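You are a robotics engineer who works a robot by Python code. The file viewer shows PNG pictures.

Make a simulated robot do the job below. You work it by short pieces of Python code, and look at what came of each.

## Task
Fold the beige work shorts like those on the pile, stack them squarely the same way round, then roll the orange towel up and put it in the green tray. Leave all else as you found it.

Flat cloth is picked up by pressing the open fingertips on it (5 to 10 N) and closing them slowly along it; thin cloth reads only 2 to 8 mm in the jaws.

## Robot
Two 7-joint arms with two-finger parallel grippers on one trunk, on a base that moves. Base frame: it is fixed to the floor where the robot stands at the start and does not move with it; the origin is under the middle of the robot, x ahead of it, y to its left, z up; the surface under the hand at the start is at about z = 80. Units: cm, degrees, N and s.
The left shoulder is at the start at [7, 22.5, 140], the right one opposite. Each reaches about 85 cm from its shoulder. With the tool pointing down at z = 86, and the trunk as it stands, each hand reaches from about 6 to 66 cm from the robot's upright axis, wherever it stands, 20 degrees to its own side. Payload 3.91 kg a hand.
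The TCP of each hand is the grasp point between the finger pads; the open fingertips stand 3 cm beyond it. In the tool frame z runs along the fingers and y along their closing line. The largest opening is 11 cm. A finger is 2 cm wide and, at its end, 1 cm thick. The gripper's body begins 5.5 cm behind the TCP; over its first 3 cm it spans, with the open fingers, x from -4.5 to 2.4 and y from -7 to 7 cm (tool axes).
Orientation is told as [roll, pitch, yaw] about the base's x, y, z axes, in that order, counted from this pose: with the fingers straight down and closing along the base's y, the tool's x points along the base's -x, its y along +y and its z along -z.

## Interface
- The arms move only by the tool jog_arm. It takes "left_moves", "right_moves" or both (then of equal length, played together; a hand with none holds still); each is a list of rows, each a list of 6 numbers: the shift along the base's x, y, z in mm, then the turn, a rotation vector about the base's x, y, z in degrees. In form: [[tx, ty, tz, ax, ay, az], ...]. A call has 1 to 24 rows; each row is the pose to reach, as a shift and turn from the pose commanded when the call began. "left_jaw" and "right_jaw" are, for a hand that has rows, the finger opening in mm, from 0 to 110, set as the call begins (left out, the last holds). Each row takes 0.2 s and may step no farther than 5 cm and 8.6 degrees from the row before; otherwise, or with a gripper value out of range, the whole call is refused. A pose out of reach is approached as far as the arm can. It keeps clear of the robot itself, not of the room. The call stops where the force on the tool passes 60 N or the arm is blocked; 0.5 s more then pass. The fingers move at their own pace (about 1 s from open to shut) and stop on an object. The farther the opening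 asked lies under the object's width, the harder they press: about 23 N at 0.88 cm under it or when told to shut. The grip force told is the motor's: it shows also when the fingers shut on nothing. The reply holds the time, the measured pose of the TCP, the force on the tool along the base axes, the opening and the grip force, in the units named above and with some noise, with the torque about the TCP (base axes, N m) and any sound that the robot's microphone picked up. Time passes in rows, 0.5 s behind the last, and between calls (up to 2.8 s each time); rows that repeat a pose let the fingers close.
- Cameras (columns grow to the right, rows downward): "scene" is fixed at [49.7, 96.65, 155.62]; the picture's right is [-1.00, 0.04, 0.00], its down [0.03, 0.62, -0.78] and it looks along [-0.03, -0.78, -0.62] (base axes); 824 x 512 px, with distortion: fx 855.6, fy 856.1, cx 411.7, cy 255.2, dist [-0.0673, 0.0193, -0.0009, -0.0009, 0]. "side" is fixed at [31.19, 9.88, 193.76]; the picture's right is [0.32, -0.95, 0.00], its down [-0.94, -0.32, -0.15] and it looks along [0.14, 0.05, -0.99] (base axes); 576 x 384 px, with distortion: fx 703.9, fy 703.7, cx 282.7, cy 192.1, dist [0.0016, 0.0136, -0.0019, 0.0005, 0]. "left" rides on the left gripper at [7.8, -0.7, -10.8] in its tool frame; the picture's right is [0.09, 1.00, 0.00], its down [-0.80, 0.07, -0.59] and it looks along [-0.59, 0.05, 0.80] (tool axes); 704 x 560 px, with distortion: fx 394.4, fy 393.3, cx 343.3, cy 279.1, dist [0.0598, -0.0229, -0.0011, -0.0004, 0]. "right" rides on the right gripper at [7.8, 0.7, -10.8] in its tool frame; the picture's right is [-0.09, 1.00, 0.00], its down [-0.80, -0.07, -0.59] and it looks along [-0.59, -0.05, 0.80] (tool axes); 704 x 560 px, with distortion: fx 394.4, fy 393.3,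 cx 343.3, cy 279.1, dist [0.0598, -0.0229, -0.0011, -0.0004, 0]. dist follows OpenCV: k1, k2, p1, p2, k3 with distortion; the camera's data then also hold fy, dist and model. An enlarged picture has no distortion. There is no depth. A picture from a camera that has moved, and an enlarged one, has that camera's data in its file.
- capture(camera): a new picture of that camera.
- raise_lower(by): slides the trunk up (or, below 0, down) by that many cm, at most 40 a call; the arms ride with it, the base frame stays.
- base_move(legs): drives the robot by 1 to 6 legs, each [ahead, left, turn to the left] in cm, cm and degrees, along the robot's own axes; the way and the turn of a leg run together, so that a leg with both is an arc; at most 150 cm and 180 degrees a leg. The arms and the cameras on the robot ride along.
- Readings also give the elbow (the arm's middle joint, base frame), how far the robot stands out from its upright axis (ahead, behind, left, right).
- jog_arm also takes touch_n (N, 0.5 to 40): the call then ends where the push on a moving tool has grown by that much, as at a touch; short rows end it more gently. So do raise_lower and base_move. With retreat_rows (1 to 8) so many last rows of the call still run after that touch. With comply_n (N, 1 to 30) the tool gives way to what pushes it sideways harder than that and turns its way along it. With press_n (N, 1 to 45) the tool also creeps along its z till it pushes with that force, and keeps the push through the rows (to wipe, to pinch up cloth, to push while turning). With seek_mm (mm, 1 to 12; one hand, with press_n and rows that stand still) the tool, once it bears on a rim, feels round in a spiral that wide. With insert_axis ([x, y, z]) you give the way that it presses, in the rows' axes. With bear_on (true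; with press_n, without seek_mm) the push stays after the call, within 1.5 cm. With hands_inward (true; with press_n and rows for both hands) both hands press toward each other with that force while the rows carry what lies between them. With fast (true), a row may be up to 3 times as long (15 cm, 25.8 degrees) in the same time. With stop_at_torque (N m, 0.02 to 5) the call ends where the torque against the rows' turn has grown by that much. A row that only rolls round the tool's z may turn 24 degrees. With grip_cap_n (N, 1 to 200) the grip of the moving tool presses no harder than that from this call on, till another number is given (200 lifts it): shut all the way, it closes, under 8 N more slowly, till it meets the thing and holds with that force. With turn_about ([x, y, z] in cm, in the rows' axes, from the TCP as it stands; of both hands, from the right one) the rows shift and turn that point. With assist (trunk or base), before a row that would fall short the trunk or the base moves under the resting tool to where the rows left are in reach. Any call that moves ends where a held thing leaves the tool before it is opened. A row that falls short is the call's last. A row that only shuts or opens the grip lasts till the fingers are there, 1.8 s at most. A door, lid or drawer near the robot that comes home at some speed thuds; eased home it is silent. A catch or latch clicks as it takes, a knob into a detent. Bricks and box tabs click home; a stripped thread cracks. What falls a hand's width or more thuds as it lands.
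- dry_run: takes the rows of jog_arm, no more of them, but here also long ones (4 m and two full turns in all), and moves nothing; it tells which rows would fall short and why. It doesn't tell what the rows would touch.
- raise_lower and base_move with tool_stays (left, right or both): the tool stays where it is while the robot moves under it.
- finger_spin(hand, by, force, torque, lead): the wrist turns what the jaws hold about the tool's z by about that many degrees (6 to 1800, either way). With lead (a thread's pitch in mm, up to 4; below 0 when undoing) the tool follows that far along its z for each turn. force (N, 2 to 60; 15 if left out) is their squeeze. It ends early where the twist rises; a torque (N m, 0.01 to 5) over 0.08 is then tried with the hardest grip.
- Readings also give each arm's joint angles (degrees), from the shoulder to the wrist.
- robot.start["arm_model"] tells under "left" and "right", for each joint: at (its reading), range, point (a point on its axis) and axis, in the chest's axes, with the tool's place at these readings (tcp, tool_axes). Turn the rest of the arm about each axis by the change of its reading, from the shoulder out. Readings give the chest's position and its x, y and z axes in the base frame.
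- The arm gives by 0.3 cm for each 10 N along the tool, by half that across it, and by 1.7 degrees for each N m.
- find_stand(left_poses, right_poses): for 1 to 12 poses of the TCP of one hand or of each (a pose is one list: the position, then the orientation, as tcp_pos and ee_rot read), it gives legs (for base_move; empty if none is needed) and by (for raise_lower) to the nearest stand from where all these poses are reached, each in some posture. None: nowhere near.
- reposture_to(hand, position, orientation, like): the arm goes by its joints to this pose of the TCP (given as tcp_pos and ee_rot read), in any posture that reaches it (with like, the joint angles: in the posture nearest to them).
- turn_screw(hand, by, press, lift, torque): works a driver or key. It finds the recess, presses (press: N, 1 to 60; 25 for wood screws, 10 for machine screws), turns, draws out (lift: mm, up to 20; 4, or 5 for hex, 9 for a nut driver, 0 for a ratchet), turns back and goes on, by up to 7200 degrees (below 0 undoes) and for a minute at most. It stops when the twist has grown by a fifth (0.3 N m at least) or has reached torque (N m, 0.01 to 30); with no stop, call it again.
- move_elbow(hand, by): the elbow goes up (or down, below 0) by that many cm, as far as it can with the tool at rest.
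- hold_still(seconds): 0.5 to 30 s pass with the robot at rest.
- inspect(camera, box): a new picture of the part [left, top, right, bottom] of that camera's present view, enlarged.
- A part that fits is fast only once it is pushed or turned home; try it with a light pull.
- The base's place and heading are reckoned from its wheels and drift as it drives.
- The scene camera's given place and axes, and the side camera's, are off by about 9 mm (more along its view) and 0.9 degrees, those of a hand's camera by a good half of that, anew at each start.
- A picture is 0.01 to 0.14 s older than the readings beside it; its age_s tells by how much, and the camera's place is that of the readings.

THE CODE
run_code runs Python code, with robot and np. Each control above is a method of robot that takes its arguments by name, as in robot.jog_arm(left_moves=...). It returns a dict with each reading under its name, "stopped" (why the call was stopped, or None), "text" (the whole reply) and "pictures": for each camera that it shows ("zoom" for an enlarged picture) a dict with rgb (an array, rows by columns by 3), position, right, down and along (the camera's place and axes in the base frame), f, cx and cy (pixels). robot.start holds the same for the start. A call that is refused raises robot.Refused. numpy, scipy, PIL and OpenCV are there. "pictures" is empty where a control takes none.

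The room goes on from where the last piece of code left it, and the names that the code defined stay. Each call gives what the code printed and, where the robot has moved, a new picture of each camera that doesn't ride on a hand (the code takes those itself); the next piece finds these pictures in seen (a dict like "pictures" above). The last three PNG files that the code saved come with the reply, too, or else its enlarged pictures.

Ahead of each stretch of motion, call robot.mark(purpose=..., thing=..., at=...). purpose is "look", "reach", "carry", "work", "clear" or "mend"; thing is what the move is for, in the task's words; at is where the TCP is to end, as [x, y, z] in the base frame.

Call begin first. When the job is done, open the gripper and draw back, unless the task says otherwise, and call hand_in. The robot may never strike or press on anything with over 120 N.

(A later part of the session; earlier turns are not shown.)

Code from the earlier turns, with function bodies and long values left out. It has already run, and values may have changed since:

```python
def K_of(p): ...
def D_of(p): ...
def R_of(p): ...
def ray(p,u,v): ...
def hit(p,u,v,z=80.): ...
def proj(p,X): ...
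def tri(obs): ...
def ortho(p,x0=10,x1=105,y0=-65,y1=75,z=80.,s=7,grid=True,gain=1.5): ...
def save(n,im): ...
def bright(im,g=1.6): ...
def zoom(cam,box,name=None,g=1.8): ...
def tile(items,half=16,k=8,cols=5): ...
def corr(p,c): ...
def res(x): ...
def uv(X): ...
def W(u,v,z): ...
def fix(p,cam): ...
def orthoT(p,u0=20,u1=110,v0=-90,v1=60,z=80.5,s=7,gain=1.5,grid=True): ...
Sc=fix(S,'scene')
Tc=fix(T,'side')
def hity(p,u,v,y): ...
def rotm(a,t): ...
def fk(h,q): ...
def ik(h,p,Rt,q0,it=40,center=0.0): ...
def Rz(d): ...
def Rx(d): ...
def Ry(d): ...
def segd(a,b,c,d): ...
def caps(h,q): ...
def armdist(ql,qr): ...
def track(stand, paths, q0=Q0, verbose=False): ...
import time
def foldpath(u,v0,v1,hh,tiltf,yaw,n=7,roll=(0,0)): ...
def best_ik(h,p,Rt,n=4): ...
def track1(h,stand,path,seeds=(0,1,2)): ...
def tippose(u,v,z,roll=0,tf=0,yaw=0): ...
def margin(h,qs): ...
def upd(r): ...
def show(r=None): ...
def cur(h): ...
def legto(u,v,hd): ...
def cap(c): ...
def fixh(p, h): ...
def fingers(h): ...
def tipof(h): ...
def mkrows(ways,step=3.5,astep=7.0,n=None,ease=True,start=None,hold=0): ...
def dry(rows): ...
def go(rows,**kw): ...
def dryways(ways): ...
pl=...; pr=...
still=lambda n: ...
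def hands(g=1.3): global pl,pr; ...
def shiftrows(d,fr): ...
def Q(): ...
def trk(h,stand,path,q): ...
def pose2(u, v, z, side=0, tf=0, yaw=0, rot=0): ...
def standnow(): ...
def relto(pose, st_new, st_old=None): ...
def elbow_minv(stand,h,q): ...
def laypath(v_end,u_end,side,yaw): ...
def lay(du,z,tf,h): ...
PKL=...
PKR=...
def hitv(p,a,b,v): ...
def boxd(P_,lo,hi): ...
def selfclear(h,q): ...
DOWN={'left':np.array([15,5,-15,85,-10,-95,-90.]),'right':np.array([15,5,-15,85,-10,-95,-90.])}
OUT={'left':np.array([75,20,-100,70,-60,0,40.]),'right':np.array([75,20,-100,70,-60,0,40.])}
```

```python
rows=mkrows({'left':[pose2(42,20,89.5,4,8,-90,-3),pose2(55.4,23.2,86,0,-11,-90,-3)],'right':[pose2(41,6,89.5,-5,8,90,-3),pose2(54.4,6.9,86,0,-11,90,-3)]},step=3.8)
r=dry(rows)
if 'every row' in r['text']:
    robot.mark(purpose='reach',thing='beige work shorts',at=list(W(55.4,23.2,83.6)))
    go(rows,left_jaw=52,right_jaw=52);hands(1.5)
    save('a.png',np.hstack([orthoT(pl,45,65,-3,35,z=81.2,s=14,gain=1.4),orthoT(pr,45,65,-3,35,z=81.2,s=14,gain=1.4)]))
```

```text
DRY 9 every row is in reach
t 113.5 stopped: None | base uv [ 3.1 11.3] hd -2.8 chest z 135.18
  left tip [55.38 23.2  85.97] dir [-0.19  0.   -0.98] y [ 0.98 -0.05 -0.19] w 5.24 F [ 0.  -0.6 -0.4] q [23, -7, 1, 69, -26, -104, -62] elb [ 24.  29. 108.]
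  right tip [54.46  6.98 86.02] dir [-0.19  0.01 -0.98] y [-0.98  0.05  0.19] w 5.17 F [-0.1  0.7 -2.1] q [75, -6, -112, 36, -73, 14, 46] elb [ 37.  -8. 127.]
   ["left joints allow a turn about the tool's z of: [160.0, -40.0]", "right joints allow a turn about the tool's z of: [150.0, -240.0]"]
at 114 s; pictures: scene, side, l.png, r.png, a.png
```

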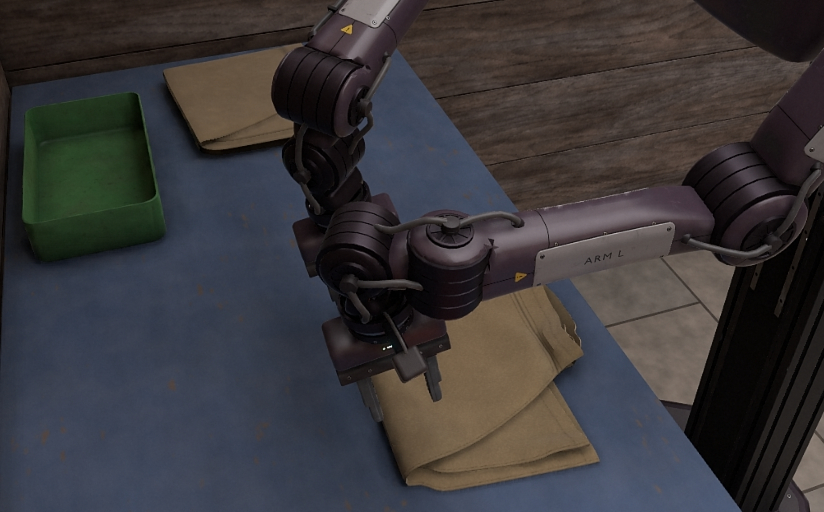

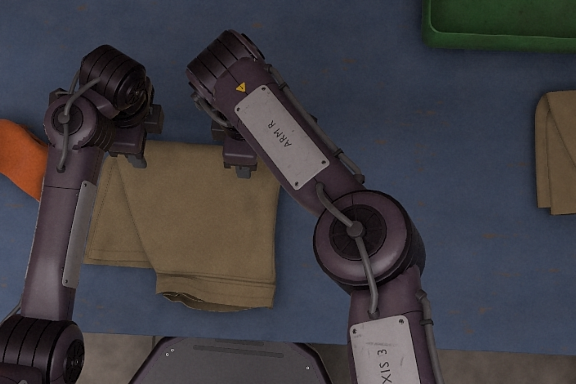

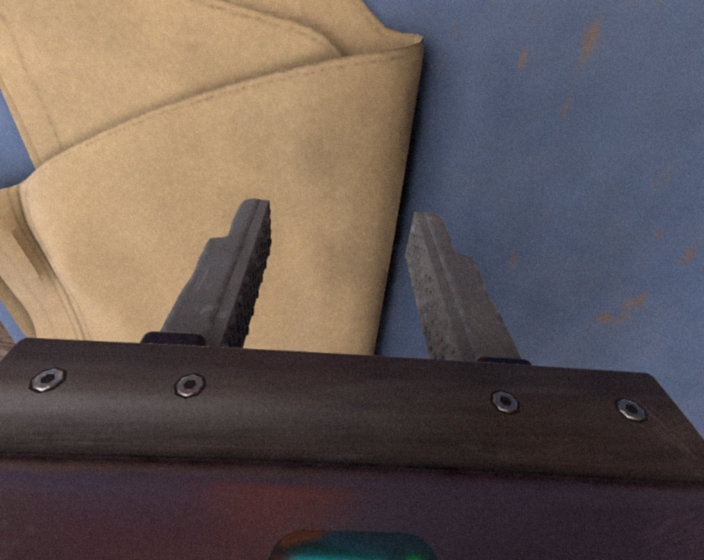

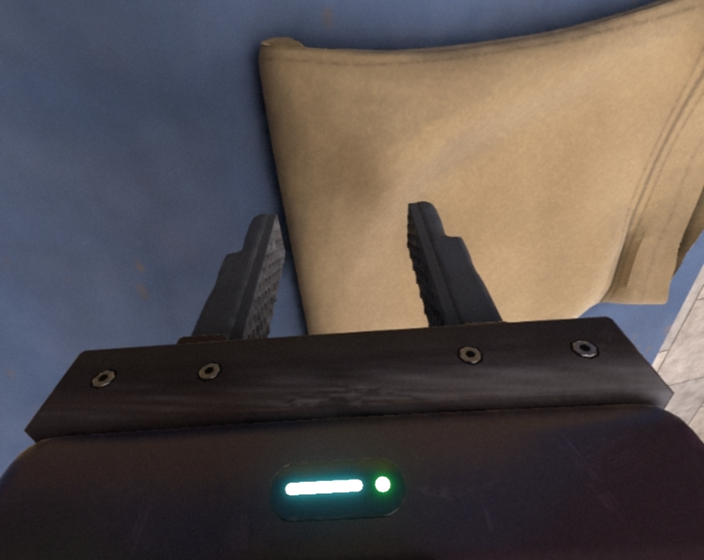

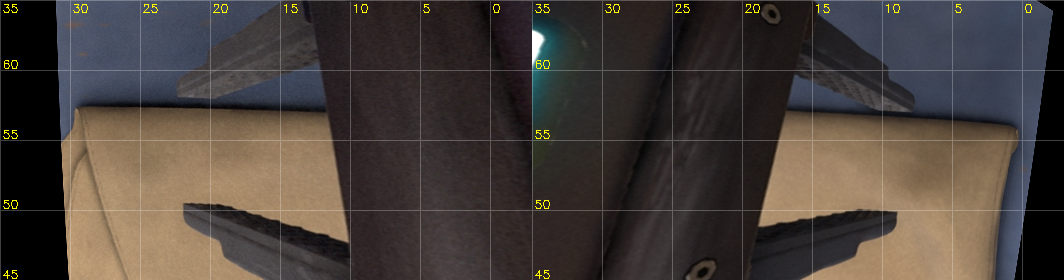

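```python
def seq(S2,dr,tftop=28,ztop=105.5,du0=-30):
    S1=(S2[0]-dr,S2[1]-dr*0.087,S2[2]);ways={}
    for h,(u,v),yw in(('left',(55,23.2),-90),('right',(54.1,7),90)):
        ways[h]=[pose2(u,v,80.6,0,-11,yw,-3),pose2(u-1.8,v,80.6,0,-20,yw,-3),pose2(u-2.5,v,88,0,0,yw,-3),pose2(u-4,v,97,0,18,yw,-3),relto(lay(du0,ztop,tftop,h),S1),relto(lay(-5-dr,95,14,h),S1),relto(lay(-2,85.5,-4,h),S2),relto(lay(0,84.5,-10,h),S2),relto(lay(3,87,-10,h),S2)]
    return ways
for S2,dr in [((25,-30,-22),28),((25,-22,-30),26),((25,-22,-20),26)]:
    print(S2,dr);dryways(seq(S2,dr))
    S1=(S2[0]-dr,S2[1]-dr*0.087,S2[2])
    for h in('left','right'):
      q=Q()[h];out=[]
      for p,s_ in[(lay(-30,105.5,28,h),S1),(lay(-5-dr,95,14,h),S1),(lay(-5,95,14,h),S2),(lay(-2,85.5,-4,h),S2),(lay(0,84.5,-10,h),S2)]:
        w,qq=trk(h,(*s_,135.2),[p],q);q=qq[0];out.append((round(w,1),*np.round(elbow_minv((*s_,135.2),h,q))))
      print('  ',h,np.array(out).tolist())
def selfmotion(h,q,n=60,sg=1):
    x0,Rm0,_,_=fk(h,q);out=[];prev=None
    for i in range(n):
        x,Rm,ps,axs=fk(h,q);J=np.vstack([np.cross(axs,x-ps).T,20*axs.T]);nv=np.linalg.svd(J)[2][-1]
        if prev is None: nv=nv*sg*np.sign(nv[2])
        elif nv@prev<0: nv=-nv
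        prev=nv;q,e=ik(h,x0,Rm0,q+nv*5,it=10)
        if e>0.3:break
        out.append(np.r_[q,fk(h,q)[2][3],selfclear(h,q)])
    return np.array(out)
np.set_printoptions(suppress=True,linewidth=160)
print(selfmotion('right',Q()['right'],sg=1)[::5].round())
print(selfmotion('left',Q()['left'],sg=-1)[::5].round())
```

```text
(25, -30, -22) 28
DRY left hand would fall short: row 5, 6, 7, 8, 9 (row 5: the arm would meet the robot's body; short by 9.1 cm and 13.0 degrees; the last pose is in reach with the trunk moved by -30.0 cm; with assist the robot looks for a place from which the rows are in reach)
right hand would fall short: row 3, 4, 5, 6, 7, 8, 9 (row 3: the arm would meet the robot's body; short by 2.5 cm and 6.0 degrees; another posture of the arm reaches the last pose; with assist the robot looks for a place from which the rows are in reach)
   left [[2.5, -16.0, -43.0], [0.0, -17.0, -44.0], [0.0, -14.0, -42.0], [0.0, -18.0, -41.0], [0.0, -21.0, -41.0]]
   right [[0.0, -86.0, -86.0], [0.0, -84.0, -84.0], [0.0, -82.0, -82.0], [0.0, -75.0, -75.0], [0.0, -71.0, -71.0]]
(25, -22, -30) 26
DRY left hand would fall short: row 5, 6, 7, 8, 9 (row 5: the arm would meet the robot's body; short by 10.9 cm and 19.0 degrees; the last pose is in reach with the trunk moved by -35.0 cm; with assist the robot looks for a place from which the rows are in reach)
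right hand would fall short: row 3, 4, 5, 6, 7 (row 3: the arm would meet the robot's body; short by 2.5 cm and 6.0 degrees; another posture of the arm reaches the last pose; with assist the robot looks for a place from which the rows are in reach)
   left [[3.1, -16.0, -37.0], [0.0, -16.0, -38.0], [0.0, -13.0, -36.0], [0.0, -16.0, -36.0], [0.0, -18.0, -35.0]]
   right [[0.0, -77.0, -77.0], [0.0, -76.0, -76.0], [0.0, -74.0, -74.0], [0.0, -66.0, -66.0], [0.0, -58.0, -58.0]]
(25, -22, -20) 26
DRY left hand would fall short: row 5, 6, 7, 8, 9 (row 5: the arm would meet the robot's body; short by 14.4 cm and 13.0 degrees; the last pose is in reach with the trunk moved by -50.0 cm; with assist the robot looks for a place from which the rows are in reach)
right hand would fall short: row 3, 4, 5, 6 (row 3: the arm would meet the robot's body; short by 2.5 cm and 6.0 degrees; another posture of the arm reaches the last pose; with assist the robot looks for a place from which the rows are in reach)
   left [[1.8, -16.0, -34.0], [0.0, -16.0, -36.0], [0.0, -14.0, -33.0], [0.0, -17.0, -32.0], [0.0, -19.0, -30.0]]
   right [[0.0, -78.0, -78.0], [0.0, -77.0, -77.0], [0.0, -75.0, -75.0], [0.0, -69.0, -69.0], [0.0, -65.0, -65.0]]
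[[  74.   -6. -109.   35.  -74.   12.   44.   35.  -17.   -9.   17.   18.]
 [  69.   -7.  -93.   29.  -80.   -3.   36.   34.  -17.  -11.   16.   17.]
 [  68.   -7.  -87.   28.  -81.   -9.   33.   34.  -17.  -11.   16.   17.]
 [  67.   -7.  -84.   27.  -82.  -12.   32.   34.  -17.  -11.   16.   17.]
 [  68.   -7.  -87.   28.  -81.   -9.   33.   34.  -17.  -11.   16.   17.]
 [  68.   -7.  -87.   28.  -81.   -9.   33.   34.  -17.  -11.   16.   17.]
 [  67.   -7.  -84.   27.  -82.  -12.   32.   34.  -17.  -11.   16.   17.]
 [  68.   -7.  -87.   28.  -81.   -9.   33.   34.  -17.  -11.   16.   17.]
 [  68.   -7.  -87.   28.  -81.   -9.   33.   34.  -17.  -11.   16.   17.]
 [  67.   -7.  -84.   27.  -82.  -12.   32.   34.  -17.  -11.   16.   17.]
 [  68.   -7.  -87.   28.  -81.   -9.   33.   34.  -17.  -11.   16.   17.]
 [  68.   -7.  -87.   28.  -81.   -9.   33.   34.  -17.  -11.   16.   17.]]
[[  23.   -6.    0.   69.  -22. -103.  -65.   20.   19.  -27.    7.   10.]
 [  22.   -5.   -6.   70.   -3. -103.  -80.   20.   19.  -27.    7.   12.]
 [  22.   -4.  -12.   70.   17. -103.  -95.   20.   20.  -27.    8.   13.]
 [  25.   -3.  -17.   67.   36. -104. -109.   21.   20.  -26.    8.   14.]
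 [  28.   -3.  -22.   62.   54. -105. -124.   22.   20.  -25.    9.   15.]
 [  32.   -3.  -26.   55.   72. -106. -140.   24.   20.  -24.    9.   15.]
 [  36.   -5.  -28.   47.   84. -107. -151.   26.   19.  -23.   10.   16.]
 [  36.   -4.  -28.   48.   84. -108. -151.   26.   19.  -23.   10.   16.]
 [  37.   -5.  -28.   45.   87. -108. -154.   26.   19.  -23.   10.   16.]
 [  38.   -5.  -28.   43.   90. -108. -158.   26.   18.  -22.   10.   16.]
 [  35.   -4.  -27.   50.   81. -107. -148.   25.   19.  -23.   10.   16.]
 [  36.   -4.  -28.   48.   84. -108. -151.   26.   19.  -23.   10.   16.]]
at 114 s; pictures: scene, side
```

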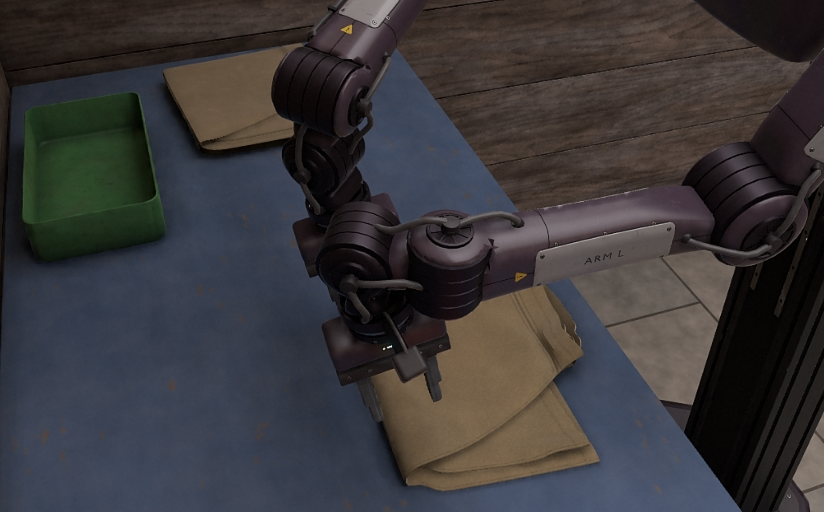

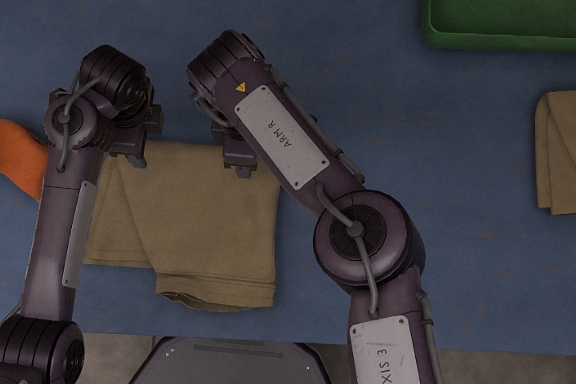

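```python
resu=[];t0=time.time()
for cz1,cz2 in [(144,136)]:
 for sv in [-14,-18,-22,-26]:
  for sh in [-25,-33,-41]:
   for dr in [14,20,26]:
    for tft in [10,25]:
      S2=(25,sv,sh);S1=(25-dr,sv-dr*0.087,sh);rec={}
      for h in('left','right'):
        pk=[(lay(-32,105.5,tft,h),S1,cz1),(lay(-7-dr,96,tft/2,h),S1,cz1),(lay(-7,96,tft/2,h),S2,cz2),(lay(0,84.5,-5,h),S2,cz2)]
        for nm,sd_ in(('down',DOWN),('out',OUT)):
          q=sd_[h];ws=[];cl=[];ev=[]
          for p,s_,cz in pk:
            w,qq=trk(h,(*s_,cz),[p],q);q=qq[0];ws.append(w);cl.append(selfclear(h,q));ev.append(elbow_minv((*s_,cz),h,q)[1])
          cl=np.min(cl,0);rec[h,nm]=(round(max(ws),1),round(cl[0]),round(cl[1]),round(min(ev)))
      resu.append((S2,dr,tft,rec))
print(time.time()-t0)
def sc_(r):
    f=lambda a:a[0]*2+max(0,4-a[1])+max(0,9-a[2])
    return f(r[3]['left','down'])*.5+f(r[3]['left','out'])*.5+f(r[3]['right','out'])+0.7*max(0,-71-r[3]['right','out'][3])
for r in sorted(resu,key=sc_)[:14]: print(r[:3],[tuple(map(float,v)) for v in r[3].values()])
```

```text
3.3785836696624756
((25, -18, -33), 26, 10) [(0.0, 2.0, 6.0, -35.0), (0.0, 17.0, 17.0, -35.0), (0.0, 5.0, 14.0, -72.0), (0.0, 17.0, 17.0, -72.0)]
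((25, -14, -33), 20, 10) [(0.0, 2.0, 5.0, -31.0), (0.0, 13.0, 17.0, -31.0), (0.0, 5.0, 14.0, -68.0), (0.2, 18.0, 17.0, -68.0)]
((25, -14, -33), 26, 10) [(0.0, 1.0, 6.0, -31.0), (0.0, 13.0, 17.0, -31.0), (0.0, 7.0, 14.0, -68.0), (0.2, 18.0, 17.0, -68.0)]
((25, -18, -33), 20, 10) [(0.0, 2.0, 5.0, -35.0), (0.0, 16.0, 17.0, -35.0), (0.0, 5.0, 14.0, -72.0), (0.0, 17.0, 17.0, -72.0)]
((25, -14, -33), 26, 25) [(0.0, 2.0, 6.0, -31.0), (1.1, 14.0, 17.0, -31.0), (0.0, 2.0, 14.0, -68.0), (0.2, 18.0, 17.0, -69.0)]
((25, -18, -33), 14, 10) [(0.0, 2.0, 5.0, -34.0), (0.4, 11.0, 17.0, -34.0), (0.0, 4.0, 14.0, -72.0), (0.0, 17.0, 17.0, -72.0)]
((25, -22, -41), 26, 10) [(0.1, 5.0, 5.0, -42.0), (0.0, 18.0, 17.0, -41.0), (0.0, 4.0, 13.0, -73.0), (0.3, 14.0, 17.0, -73.0)]
((25, -18, -25), 26, 10) [(0.0, 1.0, 6.0, -33.0), (0.0, 13.0, 17.0, -33.0), (0.0, 6.0, 14.0, -73.0), (0.0, 24.0, 17.0, -73.0)]
((25, -18, -33), 26, 25) [(0.0, 2.0, 5.0, -35.0), (0.0, 15.0, 17.0, -35.0), (0.0, 1.0, 14.0, -72.0), (0.0, 17.0, 17.0, -73.0)]
((25, -18, -41), 26, 10) [(0.0, 4.0, 5.0, -38.0), (0.0, 19.0, 17.0, -38.0), (0.0, 5.0, 14.0, -70.0), (1.2, 15.0, 17.0, -69.0)]
((25, -18, -41), 26, 25) [(0.0, 4.0, 5.0, -38.0), (0.0, 17.0, 17.0, -38.0), (0.0, 1.0, 14.0, -71.0), (1.2, 15.0, 17.0, -71.0)]
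((25, -18, -41), 20, 10) [(0.2, 4.0, 5.0, -37.0), (0.0, 17.0, 17.0, -37.0), (0.0, 4.0, 14.0, -70.0), (1.2, 15.0, 17.0, -71.0)]
((25, -18, -41), 20, 25) [(0.9, 4.0, 5.0, -37.0), (0.0, 13.0, 17.0, -37.0), (0.0, 1.0, 15.0, -71.0), (1.2, 15.0, 17.0, -71.0)]
((25, -22, -33), 26, 10) [(0.0, 3.0, 5.0, -39.0), (0.0, 18.0, 17.0, -39.0), (0.0, 5.0, 14.0, -75.0), (0.0, 19.0, 17.0, -75.0)]
at 114 s; pictures: none, as the robot has not moved
```

```python
def dz(p,d): return (p[0]+[0,0,d],p[1])
def seq(S2,dr,tfp,tftop,T=9):
    S1=(S2[0]-dr,S2[1]-dr*0.087,S2[2]);ways={}
    for h,(u,v),yw in(('left',(55,23.2),-90),('right',(54.1,7),90)):
        ways[h]=[pose2(u,v,80.6,0,-11,yw,-3),pose2(u-1.8,v,80.6,0,tfp,yw,-3),pose2(u-3,v,88,0,5,yw,-3),pose2(u-6,v,96.5,0,22,yw,-3),dz(relto(lay(-32,105.5,tftop,h),S1),-T),dz(relto(lay(-7-dr,96,tftop/2,h),S1),-T),dz(relto(lay(0,84.5,-5,h),S2),-1),dz(relto(lay(3,87,-5,h),S2),-1)]
    return ways
for tfp in(-12,-16):
  for tftop in (10,25):
    w=seq((25,-16,-33),22,tfp,tftop);print(tfp,tftop);dryways(w)
print([p[0].round() for p in w['left']],[p[0].round() for p in w['right']])
```

```text
-12 10
DRY left hand would fall short: row 5, 6, 7, 8 (row 5: the arm would meet the robot's body; short by 11.7 cm and 18.0 degrees; the last pose is in reach with the trunk moved by -40.0 cm; with assist the robot looks for a place from which the rows are in reach)
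right hand would fall short: row 8 (row 8: joint 3 at its end (1 is at the shoulder); short by 2.0 cm and 0.0 degrees; another posture of the arm reaches the last pose; with assist the robot looks for a place from which the rows are in reach)
-12 25
DRY left hand would fall short: row 5, 6, 7, 8 (row 5: the arm would meet the robot's body; short by 14.2 cm and 21.0 degrees; the last pose is in reach with the trunk moved by -40.0 cm; with assist the robot looks for a place from which the rows are in reach)
right hand would fall short: row 8 (row 8: joint 3 at its end (1 is at the shoulder); short by 2.0 cm and 0.0 degrees; another posture of the arm reaches the last pose; with assist the robot looks for a place from which the rows are in reach)
-16 10
DRY left hand would fall short: row 5, 6, 7, 8 (row 5: the arm would meet the robot's body; short by 11.7 cm and 18.0 degrees; the last pose is in reach with the trunk moved by -40.0 cm; with assist the robot looks for a place from which the rows are in reach)
right hand would fall short: row 8 (row 8: joint 3 at its end (1 is at the shoulder); short by 2.0 cm and 0.0 degrees; another posture of the arm reaches the last pose; with assist the robot looks for a place from which the rows are in reach)
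-16 25
DRY left hand would fall short: row 5, 6, 7, 8 (row 5: the arm would meet the robot's body; short by 14.2 cm and 21.0 degrees; the last pose is in reach with the trunk moved by -40.0 cm; with assist the robot looks for a place from which the rows are in reach)
right hand would fall short: row 8 (row 8: joint 3 at its end (1 is at the shoulder); short by 2.0 cm and 0.0 degrees; another posture of the arm reaches the last pose; with assist the robot looks for a place from which the rows are in reach)
[array([56., 23., 84.]), array([54., 23., 83.]), array([52., 23., 91.]), array([48., 23., 99.]), array([44., -3., 99.]), array([47., -1., 90.]), array([53.,  4., 86.]), array([56.,  6., 89.])] [array([55.,  7., 84.]), array([53.,  7., 83.]), array([51.,  7., 91.]), array([47.,  7., 99.]), array([ 53., -16.,  99.]), array([ 56., -14.,  90.]), array([63., -9., 86.]), array([65., -8., 89.])]
at 114 s; pictures: scene, side
```

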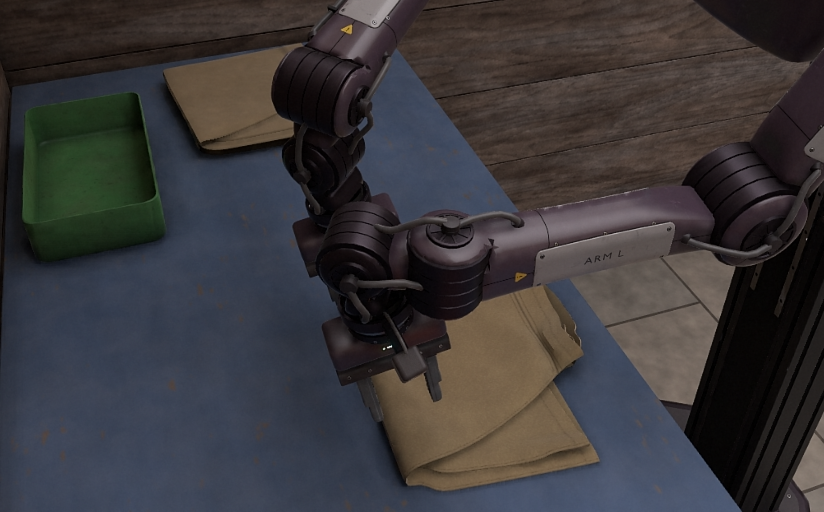

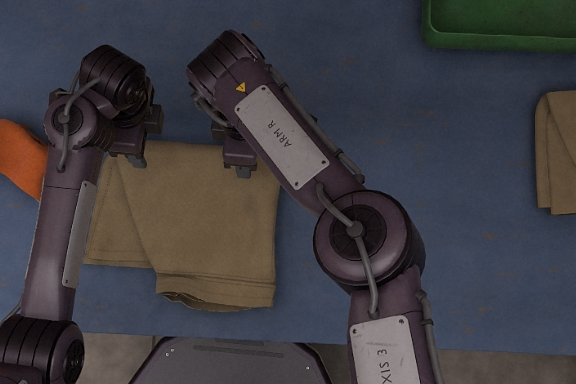

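```python
w,qs=trk('left',standnow(),[pose2(52,23.2,88,0,5,-90,-3),pose2(49,23.2,96.5,0,22,-90,-3)],Q()['left'])
print(qs[-1].round())
for sg in(1,-1): print(selfmotion('left',qs[-1],n=70,sg=sg)[::7].round())
rows=mkrows({'left':[pose2(55.0,23.2,81.6,0,-11,-90,-3)],'right':[pose2(54.1,7,81.6,0,-11,90,-3)]},step=1.5)
go(rows)
r=upd(robot.jog_arm(left_moves=still(7),right_moves=still(7),press_n=7));show(r)
hands(1.6)
```

```text
[ -8.   6. -11. 121. -25. -91. -53.]
[[  -7.    5.  -10.  121.  -29.  -91.  -50.    5.   24.  -30.    8.   10.]
 [  -5.   -2.   -2.  119.  -57.  -93.  -32.    6.   21.  -30.    7.    9.]
 [  -1.  -12.    7.  115.  -84.  -99.  -17.    8.   16.  -29.    4.    7.]
 [   0.  -15.    9.  114.  -89. -100.  -15.    9.   15.  -29.    3.    7.]
 [  -1.  -11.    6.  115.  -81.  -98.  -19.    8.   17.  -29.    4.    7.]
 [  -0.  -13.    7.  115.  -85.  -99.  -17.    8.   16.  -29.    4.    7.]
 [   0.  -15.    9.  114.  -89. -100.  -15.    9.   15.  -29.    3.    7.]
 [  -1.  -11.    6.  115.  -81.  -98.  -19.    8.   17.  -29.    4.    7.]
 [  -0.  -13.    7.  115.  -85.  -99.  -17.    8.   16.  -29.    4.    7.]
 [   0.  -15.    9.  114.  -89. -100.  -15.    9.   15.  -29.    3.    7.]]
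[[  -8.    6.  -12.  121.  -21.  -91.  -56.    5.   25.  -30.    8.   11.]
 [  -7.   12.  -21.  122.    7.  -91.  -74.    5.   28.  -29.    8.   12.]
 [  -2.   16.  -30.  120.   35.  -92.  -92.    7.   30.  -29.    8.   14.]
 [   5.   20.  -40.  118.   63.  -94. -109.   11.   31.  -28.    8.   15.]
 [  12.   23.  -48.  115.   81.  -98. -119.   14.   33.  -27.    9.   14.]
 [  12.   23.  -48.  115.   81.  -98. -119.   14.   33.  -27.    9.   14.]
 [  12.   23.  -48.  115.   81.  -98. -119.   14.   33.  -27.    9.   14.]
 [  12.   23.  -48.  115.   81.  -98. -119.   14.   33.  -27.    9.   14.]
 [  12.   23.  -48.  115.   81.  -98. -119.   14.   33.  -27.    9.   14.]
 [  12.   23.  -48.  115.   81.  -98. -119.   14.   33.  -27.    9.   14.]]
t 115.7 stopped: None | base uv [ 3.1 11.3] hd -2.8 chest z 135.16
  left tip [54.99 23.08 81.66] dir [-0.19  0.01 -0.98] y [ 0.98 -0.05 -0.19] w 5.24 F [-0.1  0.9 -0.6] q [23, -4, -2, 62, -25, -96, -61] elb [ 24.  30. 108.]
  right tip [54.15  6.89 81.57] dir [-0.19  0.   -0.98] y [-0.98  0.05  0.19] w 5.17 F [ 0.8  1.1 -0.6] q [69, -15, -124, 21, -68, 24, 44] elb [ 35.  -4. 124.]
   ["left joints allow a turn about the tool's z of: [180.0, -60.0]", "right joints allow a turn about the tool's z of: [20.0, -240.0]"]
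t 117.3 stopped: None | base uv [ 3.1 11.3] hd -2.8 chest z 135.18
  left tip [54.91 23.13 80.67] dir [-0.19  0.01 -0.98] y [ 0.98 -0.05 -0.19] w 5.2 F [-1.5 -0.6  8.2] q [24, -4, -3, 59, -24, -94, -61] elb [ 25.  30. 109.]
  right tip [53.93  6.93 80.65] dir [-0.19  0.01 -0.98] y [-0.98  0.05  0.19] w 5.13 F [-0.9  0.3  7.9] q [67, -17, -129, 17, -66, 29, 45] elb [ 35.  -3. 123.]
   ["left joints allow a turn about the tool's z of: [180.0, -180.0]", "right joints allow a turn about the tool's z of: [0.0, -240.0]"]
at 117 s; pictures: scene, side, l.png, r.png
```

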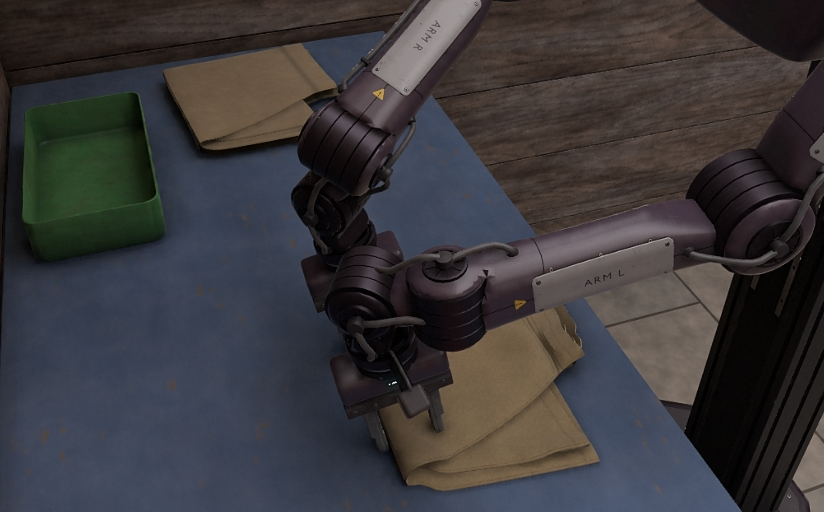

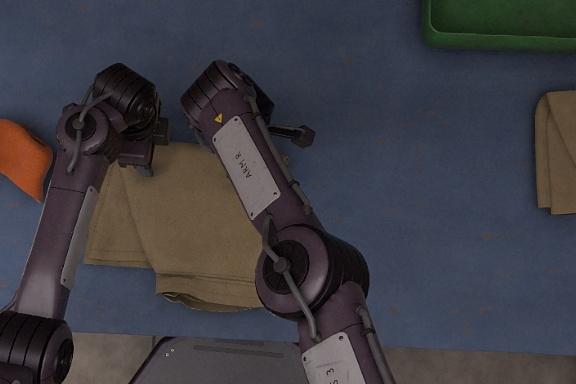

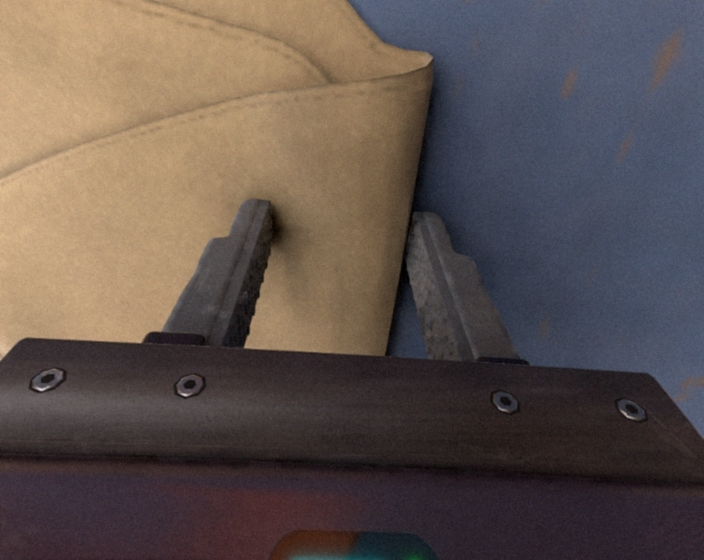

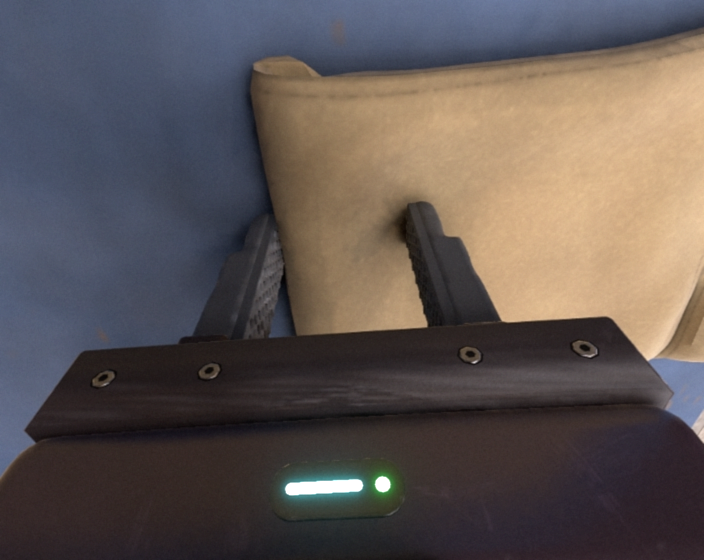

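```python
robot.mark(purpose='work',thing='beige work shorts',at=list(W(53.5,23.2,83.6)))
tl,tr=tipof('left'),tipof('right')
rows=mkrows({'left':[pose2(tl[0]-1.9,tl[1]+0.1,tl[2],0,-16,-90,-3)],'right':[pose2(tr[0]-1.9,tr[1]+0.1,tr[2],0,-15,90,-3)]},n=14,ease=False)
rows={k:still(1)+v for k,v in rows.items()}
r=dry(rows)
if 'every row' in r['text']:
    go(rows,left_jaw=0,right_jaw=0,press_n=7,grip_cap_n=7.5)
    hands(1.6);zoom('scene',[340,380,500,500],'a.png',2)
```

```text
DRY 15 every row is in reach
t 123.2 stopped: None | base uv [ 3.1 11.3] hd -2.8 chest z 135.17
  left tip [53.14 23.19 80.67] dir [-0.28  0.02 -0.96] y [ 0.96 -0.05 -0.28] w 1.54 F [ 2.7 -0.4  6.7] q [24, -5, -1, 58, -25, -99, -62] elb [ 25.  30. 109.]
  right tip [52.06  7.13 80.63] dir [-0.26  0.02 -0.96] y [-0.96  0.05  0.27] w 1.54 F [4.8 2.9 5.8] q [66, -19, -135, 15, -67, 37, 46] elb [ 34.  -2. 123.]
   ["left joints allow a turn about the tool's z of: [170.0, -50.0]", "right joints allow a turn about the tool's z of: [0.0, -240.0]"]
at 123 s; pictures: scene, side, l.png, r.png, a.png
```

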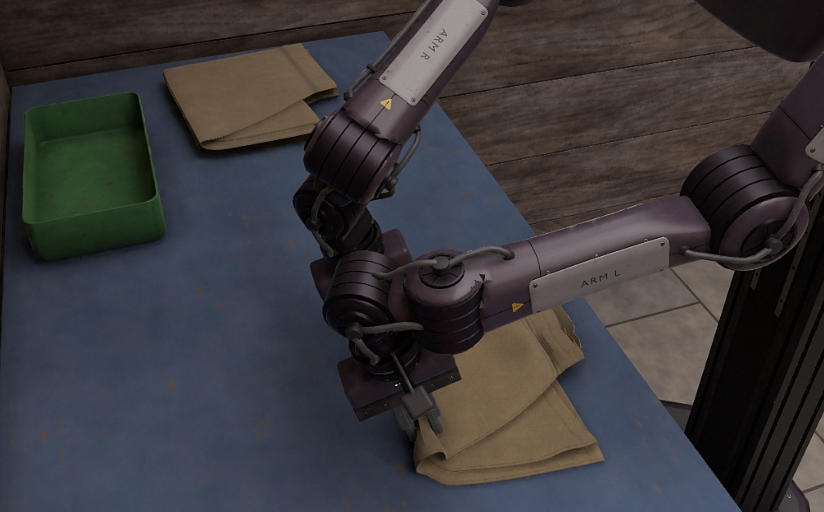

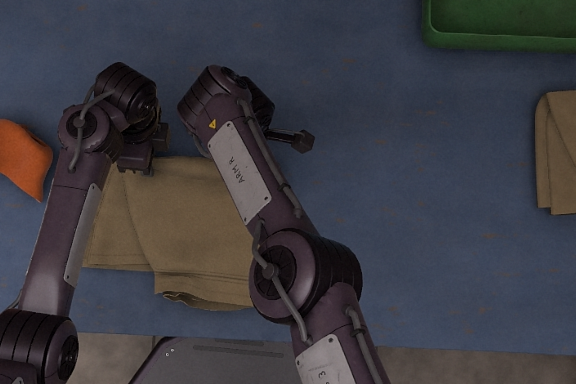

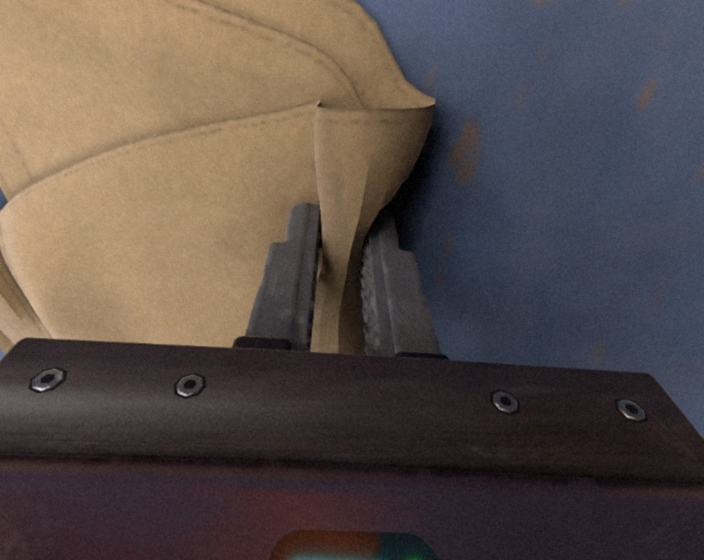

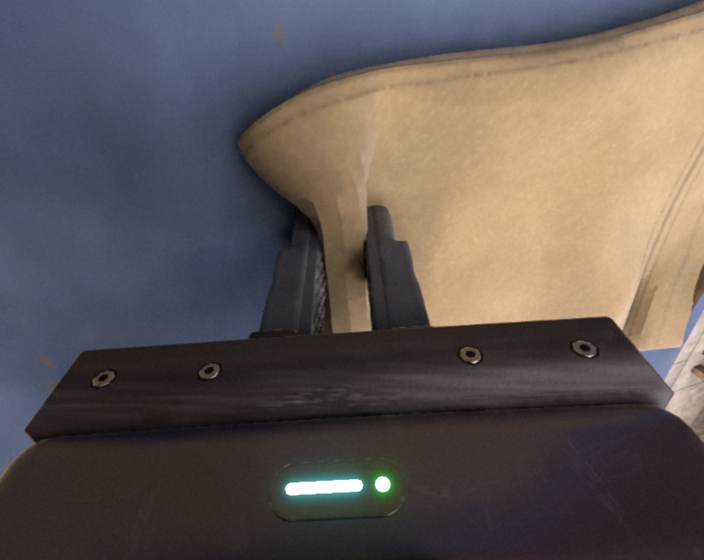

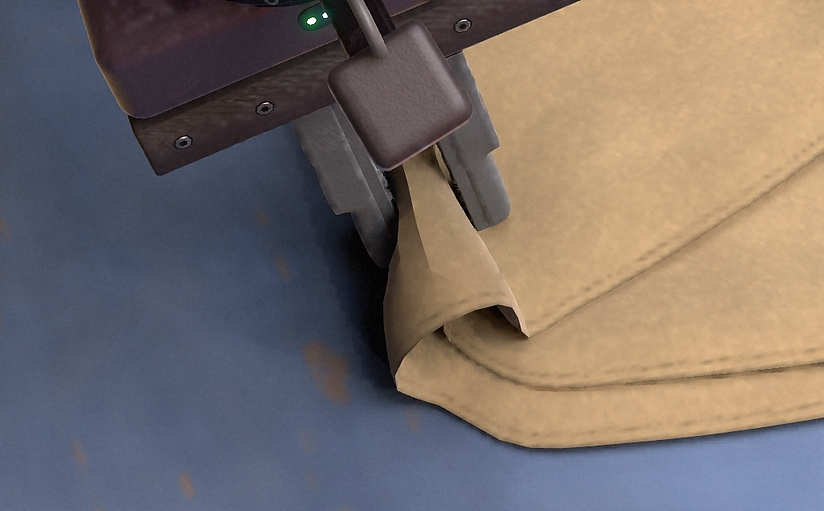

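```python
for z,tf,u in[(86,15,53),(86,25,53),(88,25,52),(88,32,52)]:
    w,qs=trk('left',standnow(),[pose2(u,23.3,z,0,tf,-90,-3)],Q()['left'])
    a=selfmotion('left',qs[-1],n=110,sg=-1);b=selfmotion('left',qs[-1],n=110,sg=1)
    print(z,tf,qs[-1].round(),'| maxelb',a[:,9].max().round(),b[:,9].max().round(),'minJ5',a[:,4].min().round(),b[:,4].min().round(),'cam',a[:,11].min().round(1),b[:,11].min().round(1))
rows=mkrows({'left':[pose2(52.8,23.3,83,0,-6,-90,-3),pose2(51.8,23.3,87,0,18,-90,-3)],'right':[pose2(51.8,7.1,83,0,-6,90,-3),pose2(50.8,7.1,87,0,18,90,-3)]},step=2,astep=5)
rows={k:still(2)+v for k,v in rows.items()}
r=dry(rows)
```

```text
86 15 [  2.   7. -13.  97. -26. -81. -50.] | maxelb -28.0 2.0 minJ5 -23.0 -71.0 cam 11.5 10.0
86 25 [ -1.  20. -24. 102. -17. -70. -44.] | maxelb 1.0 -28.0 minJ5 -48.0 -14.0 cam 11.3 12.2
88 25 [ -3.  19. -22. 107. -19. -73. -44.] | maxelb 2.0 -28.0 minJ5 -54.0 -16.0 cam 10.9 11.9
88 32 [ -2.  29. -32. 109.  -6. -65. -42.] | maxelb 1.0 -27.0 minJ5 -36.0 -4.0 cam 11.6 12.6
DRY 11 every row is in reach
at 123 s; pictures: scene, side
```

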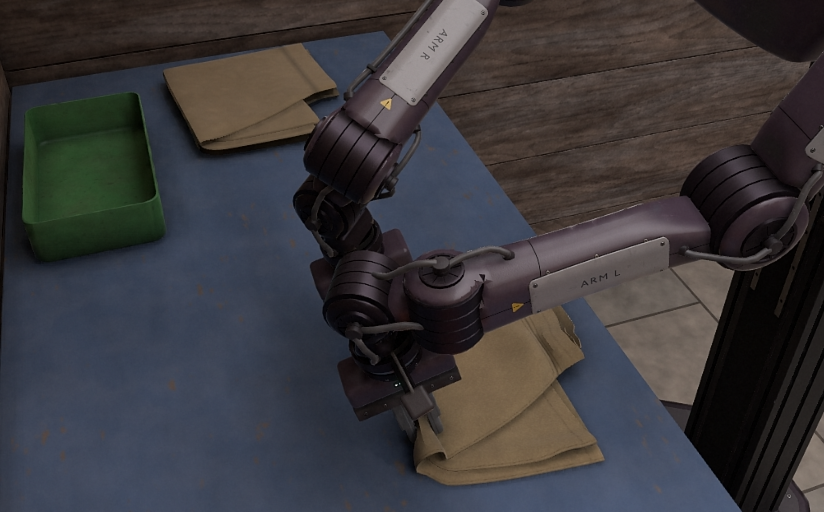

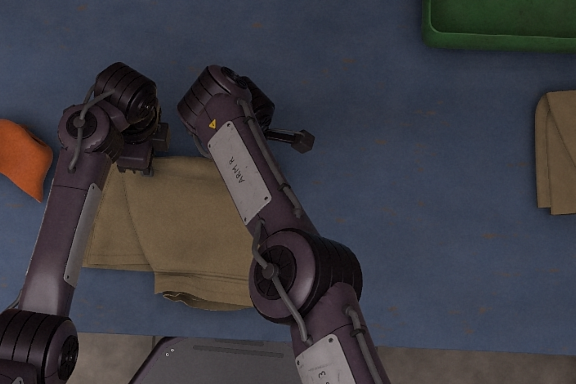

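```python
robot.mark(purpose='carry',thing='beige work shorts',at=list(W(64.3,-47.6,87.5)))
go(rows,left_jaw=0,right_jaw=0,grip_cap_n=200)
hands(1.6);zoom('scene',[360,340,620,500],'a.png',2)
```

```text
t 125.8 stopped: None | base uv [ 3.1 11.3] hd -2.8 chest z 135.2
  left tip [51.44 23.23 86.65] dir [ 0.3  -0.02 -0.95] y [ 0.95 -0.05  0.3 ] w 0.81 F [-0.2 -3.3 -1.4] q [-2, 10, -15, 102, -24, -79, -49] elb [ 12.  38. 106.]
  right tip [50.44  6.94 86.87] dir [ 0.31 -0.02 -0.95] y [-0.95  0.05 -0.31] w 1.15 F [-0.3  1.8 -2.3] q [74, 15, -108, 88, -62, -32, 70] elb [ 36. -19. 126.]
   ["left joints allow a turn about the tool's z of: [250.0, -170.0]", "right joints allow a turn about the tool's z of: [280.0, -270.0]"]
at 126 s; pictures: scene, side, l.png, r.png, a.png
```

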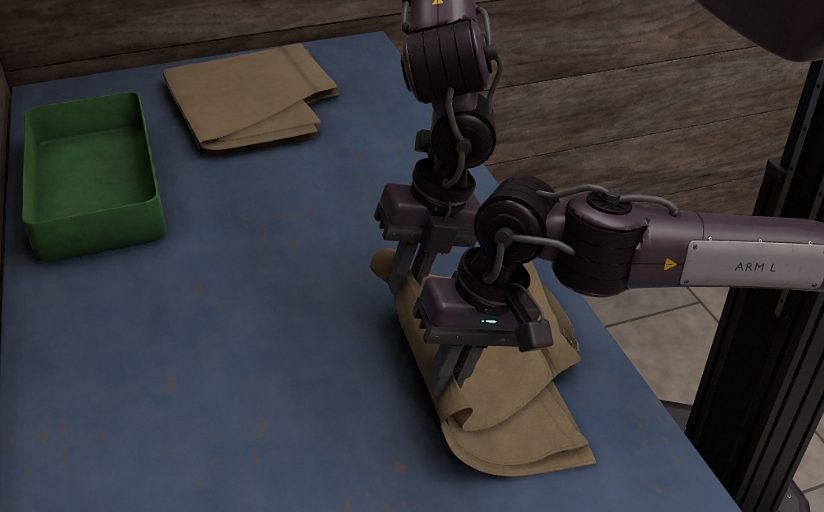

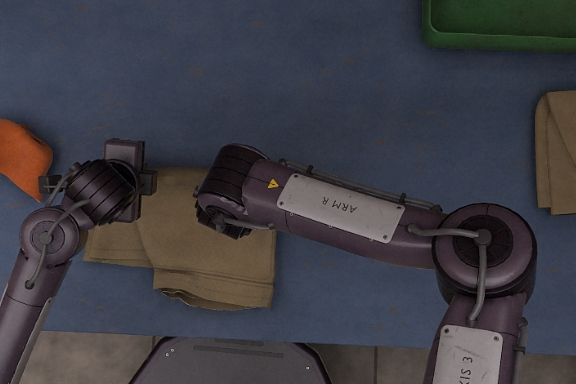

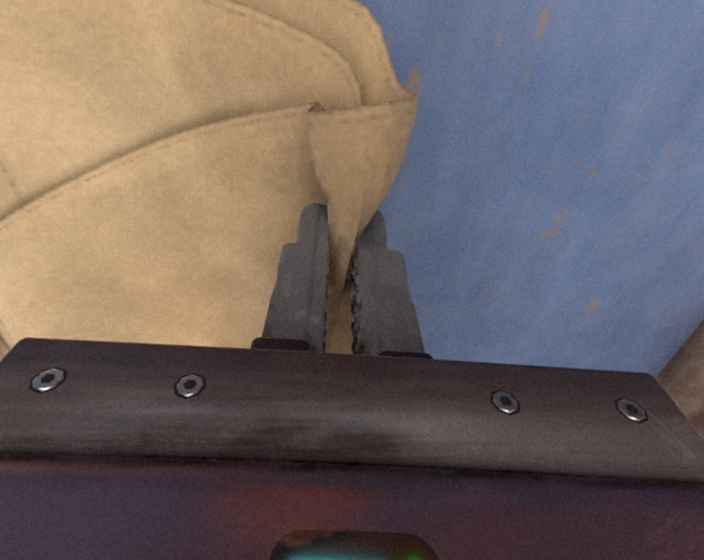

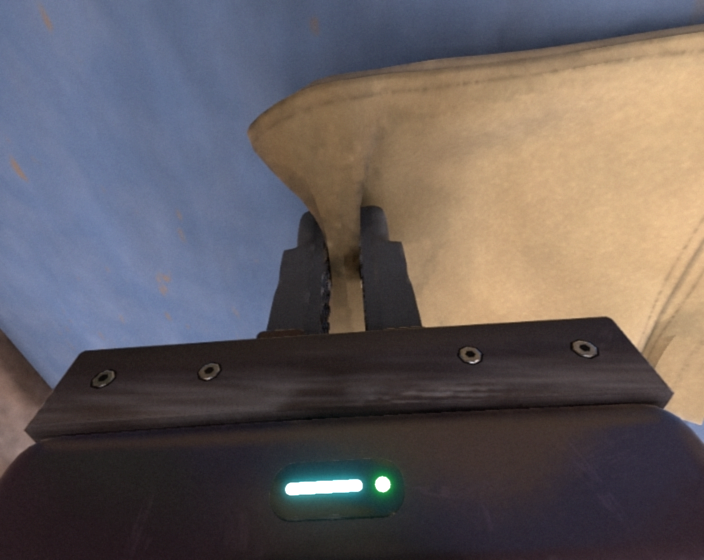

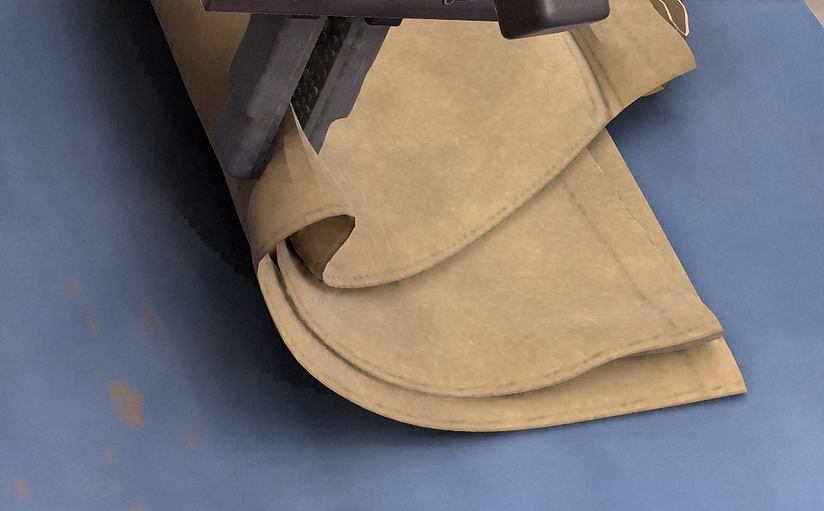

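```python
r=upd(robot.move_elbow(hand='left',by=22));show(r)
def seq(S2,dr,tftop,T=9):
    S1=(S2[0]-dr,S2[1]-dr*0.087,S2[2]);ways={}
    for h,(u,v),yw in(('left',(55,23.2),-90),('right',(54.1,7),90)):
        ways[h]=[pose2(u-9,v,96.5,0,10,yw,-3),dz(relto(lay(-32,105.5,tftop,h),S1),-T),dz(relto(lay(-7-dr,96,tftop/2,h),S1),-T),dz(relto(lay(0,84.5,-5,h),S2),-1),dz(relto(lay(2,87,-2,h),S2),-1)]
    return ways
for tftop in (5,12):
    dryways(seq((25,-16,-33),22,tftop))
```

```text
t 128.6 stopped: None | base uv [ 3.1 11.3] hd -2.8 chest z 135.09
  left tip [51.48 23.29 86.64] dir [ 0.31 -0.02 -0.95] y [ 0.95 -0.05  0.31] w 0.81 F [-0.1 -2.6 -0.7] q [62, 41, -93, 99, -57, -38, 47] elb [ 33.  50. 124.]
  right tip [50.44  6.99 86.83] dir [ 0.3  -0.02 -0.95] y [-0.95  0.05 -0.31] w 1.15 F [ 0.6  2.8 -1.3] q [74, 15, -108, 88, -62, -32, 70] elb [ 36. -19. 126.]
   ['left hand out of reach, approached as far as the arm can: row 1']
DRY every row is in reach
DRY every row is in reach
at 129 s; pictures: scene, side
```

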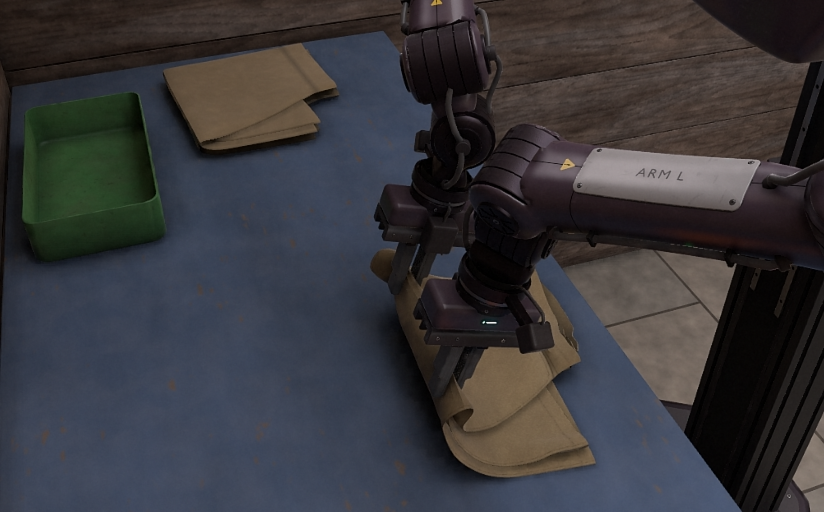

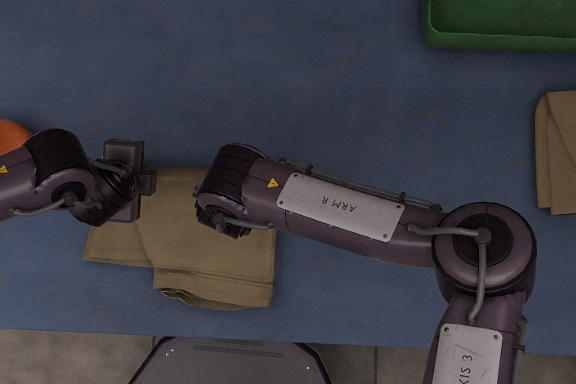

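```python
rows=mkrows({'left':[pose2(46,23.55,97,0,10,-90,-3)],'right':[pose2(45,7.3,97,0,10,90,-3)]},step=2.5)
r=dry(rows)
if 'every row' in r['text']:
    go(rows)
    r=upd(robot.raise_lower(by=9));show(r)
    hands(1.6)
```

```text
DRY 7 every row is in reach
t 130.5 stopped: None | base uv [ 3.1 11.3] hd -2.8 chest z 135.2
  left tip [45.99 23.64 97.05] dir [ 0.18 -0.01 -0.98] y [ 0.98 -0.05  0.18] w 0.81 F [-1.1 -3.1 -2.1] q [80, 44, -96, 116, -77, -22, 70] elb [ 34.  51. 131.]
  right tip [45.06  7.32 97.09] dir [ 0.18 -0.01 -0.98] y [-0.98  0.05 -0.18] w 1.15 F [-0.4  2.5 -3.8] q [90, 16, -108, 105, -73, -15, 88] elb [ 38. -20. 135.]
   ["left joints allow a turn about the tool's z of: [260.0, -100.0]", "right joints allow a turn about the tool's z of: [90.0, -280.0]"]
t 132.5 stopped: None | base uv [ 3.1 11.3] hd -2.8 chest z 144.26
  left tip [ 46.06  23.61 105.95] dir [ 0.18 -0.01 -0.98] y [ 0.98 -0.05  0.18] w 0.81 F [-0.3 -4.4 -2. ] q [79, 44, -96, 116, -78, -22, 70] elb [ 34.  51. 140.]
  right tip [ 45.14   7.26 105.95] dir [ 0.18 -0.01 -0.98] y [-0.98  0.05 -0.18] w 1.15 F [-1.1  3.  -2.4] q [90, 16, -108, 105, -72, -15, 88] elb [ 38. -20. 144.]
at 134 s; pictures: scene, side, l.png, r.png
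```

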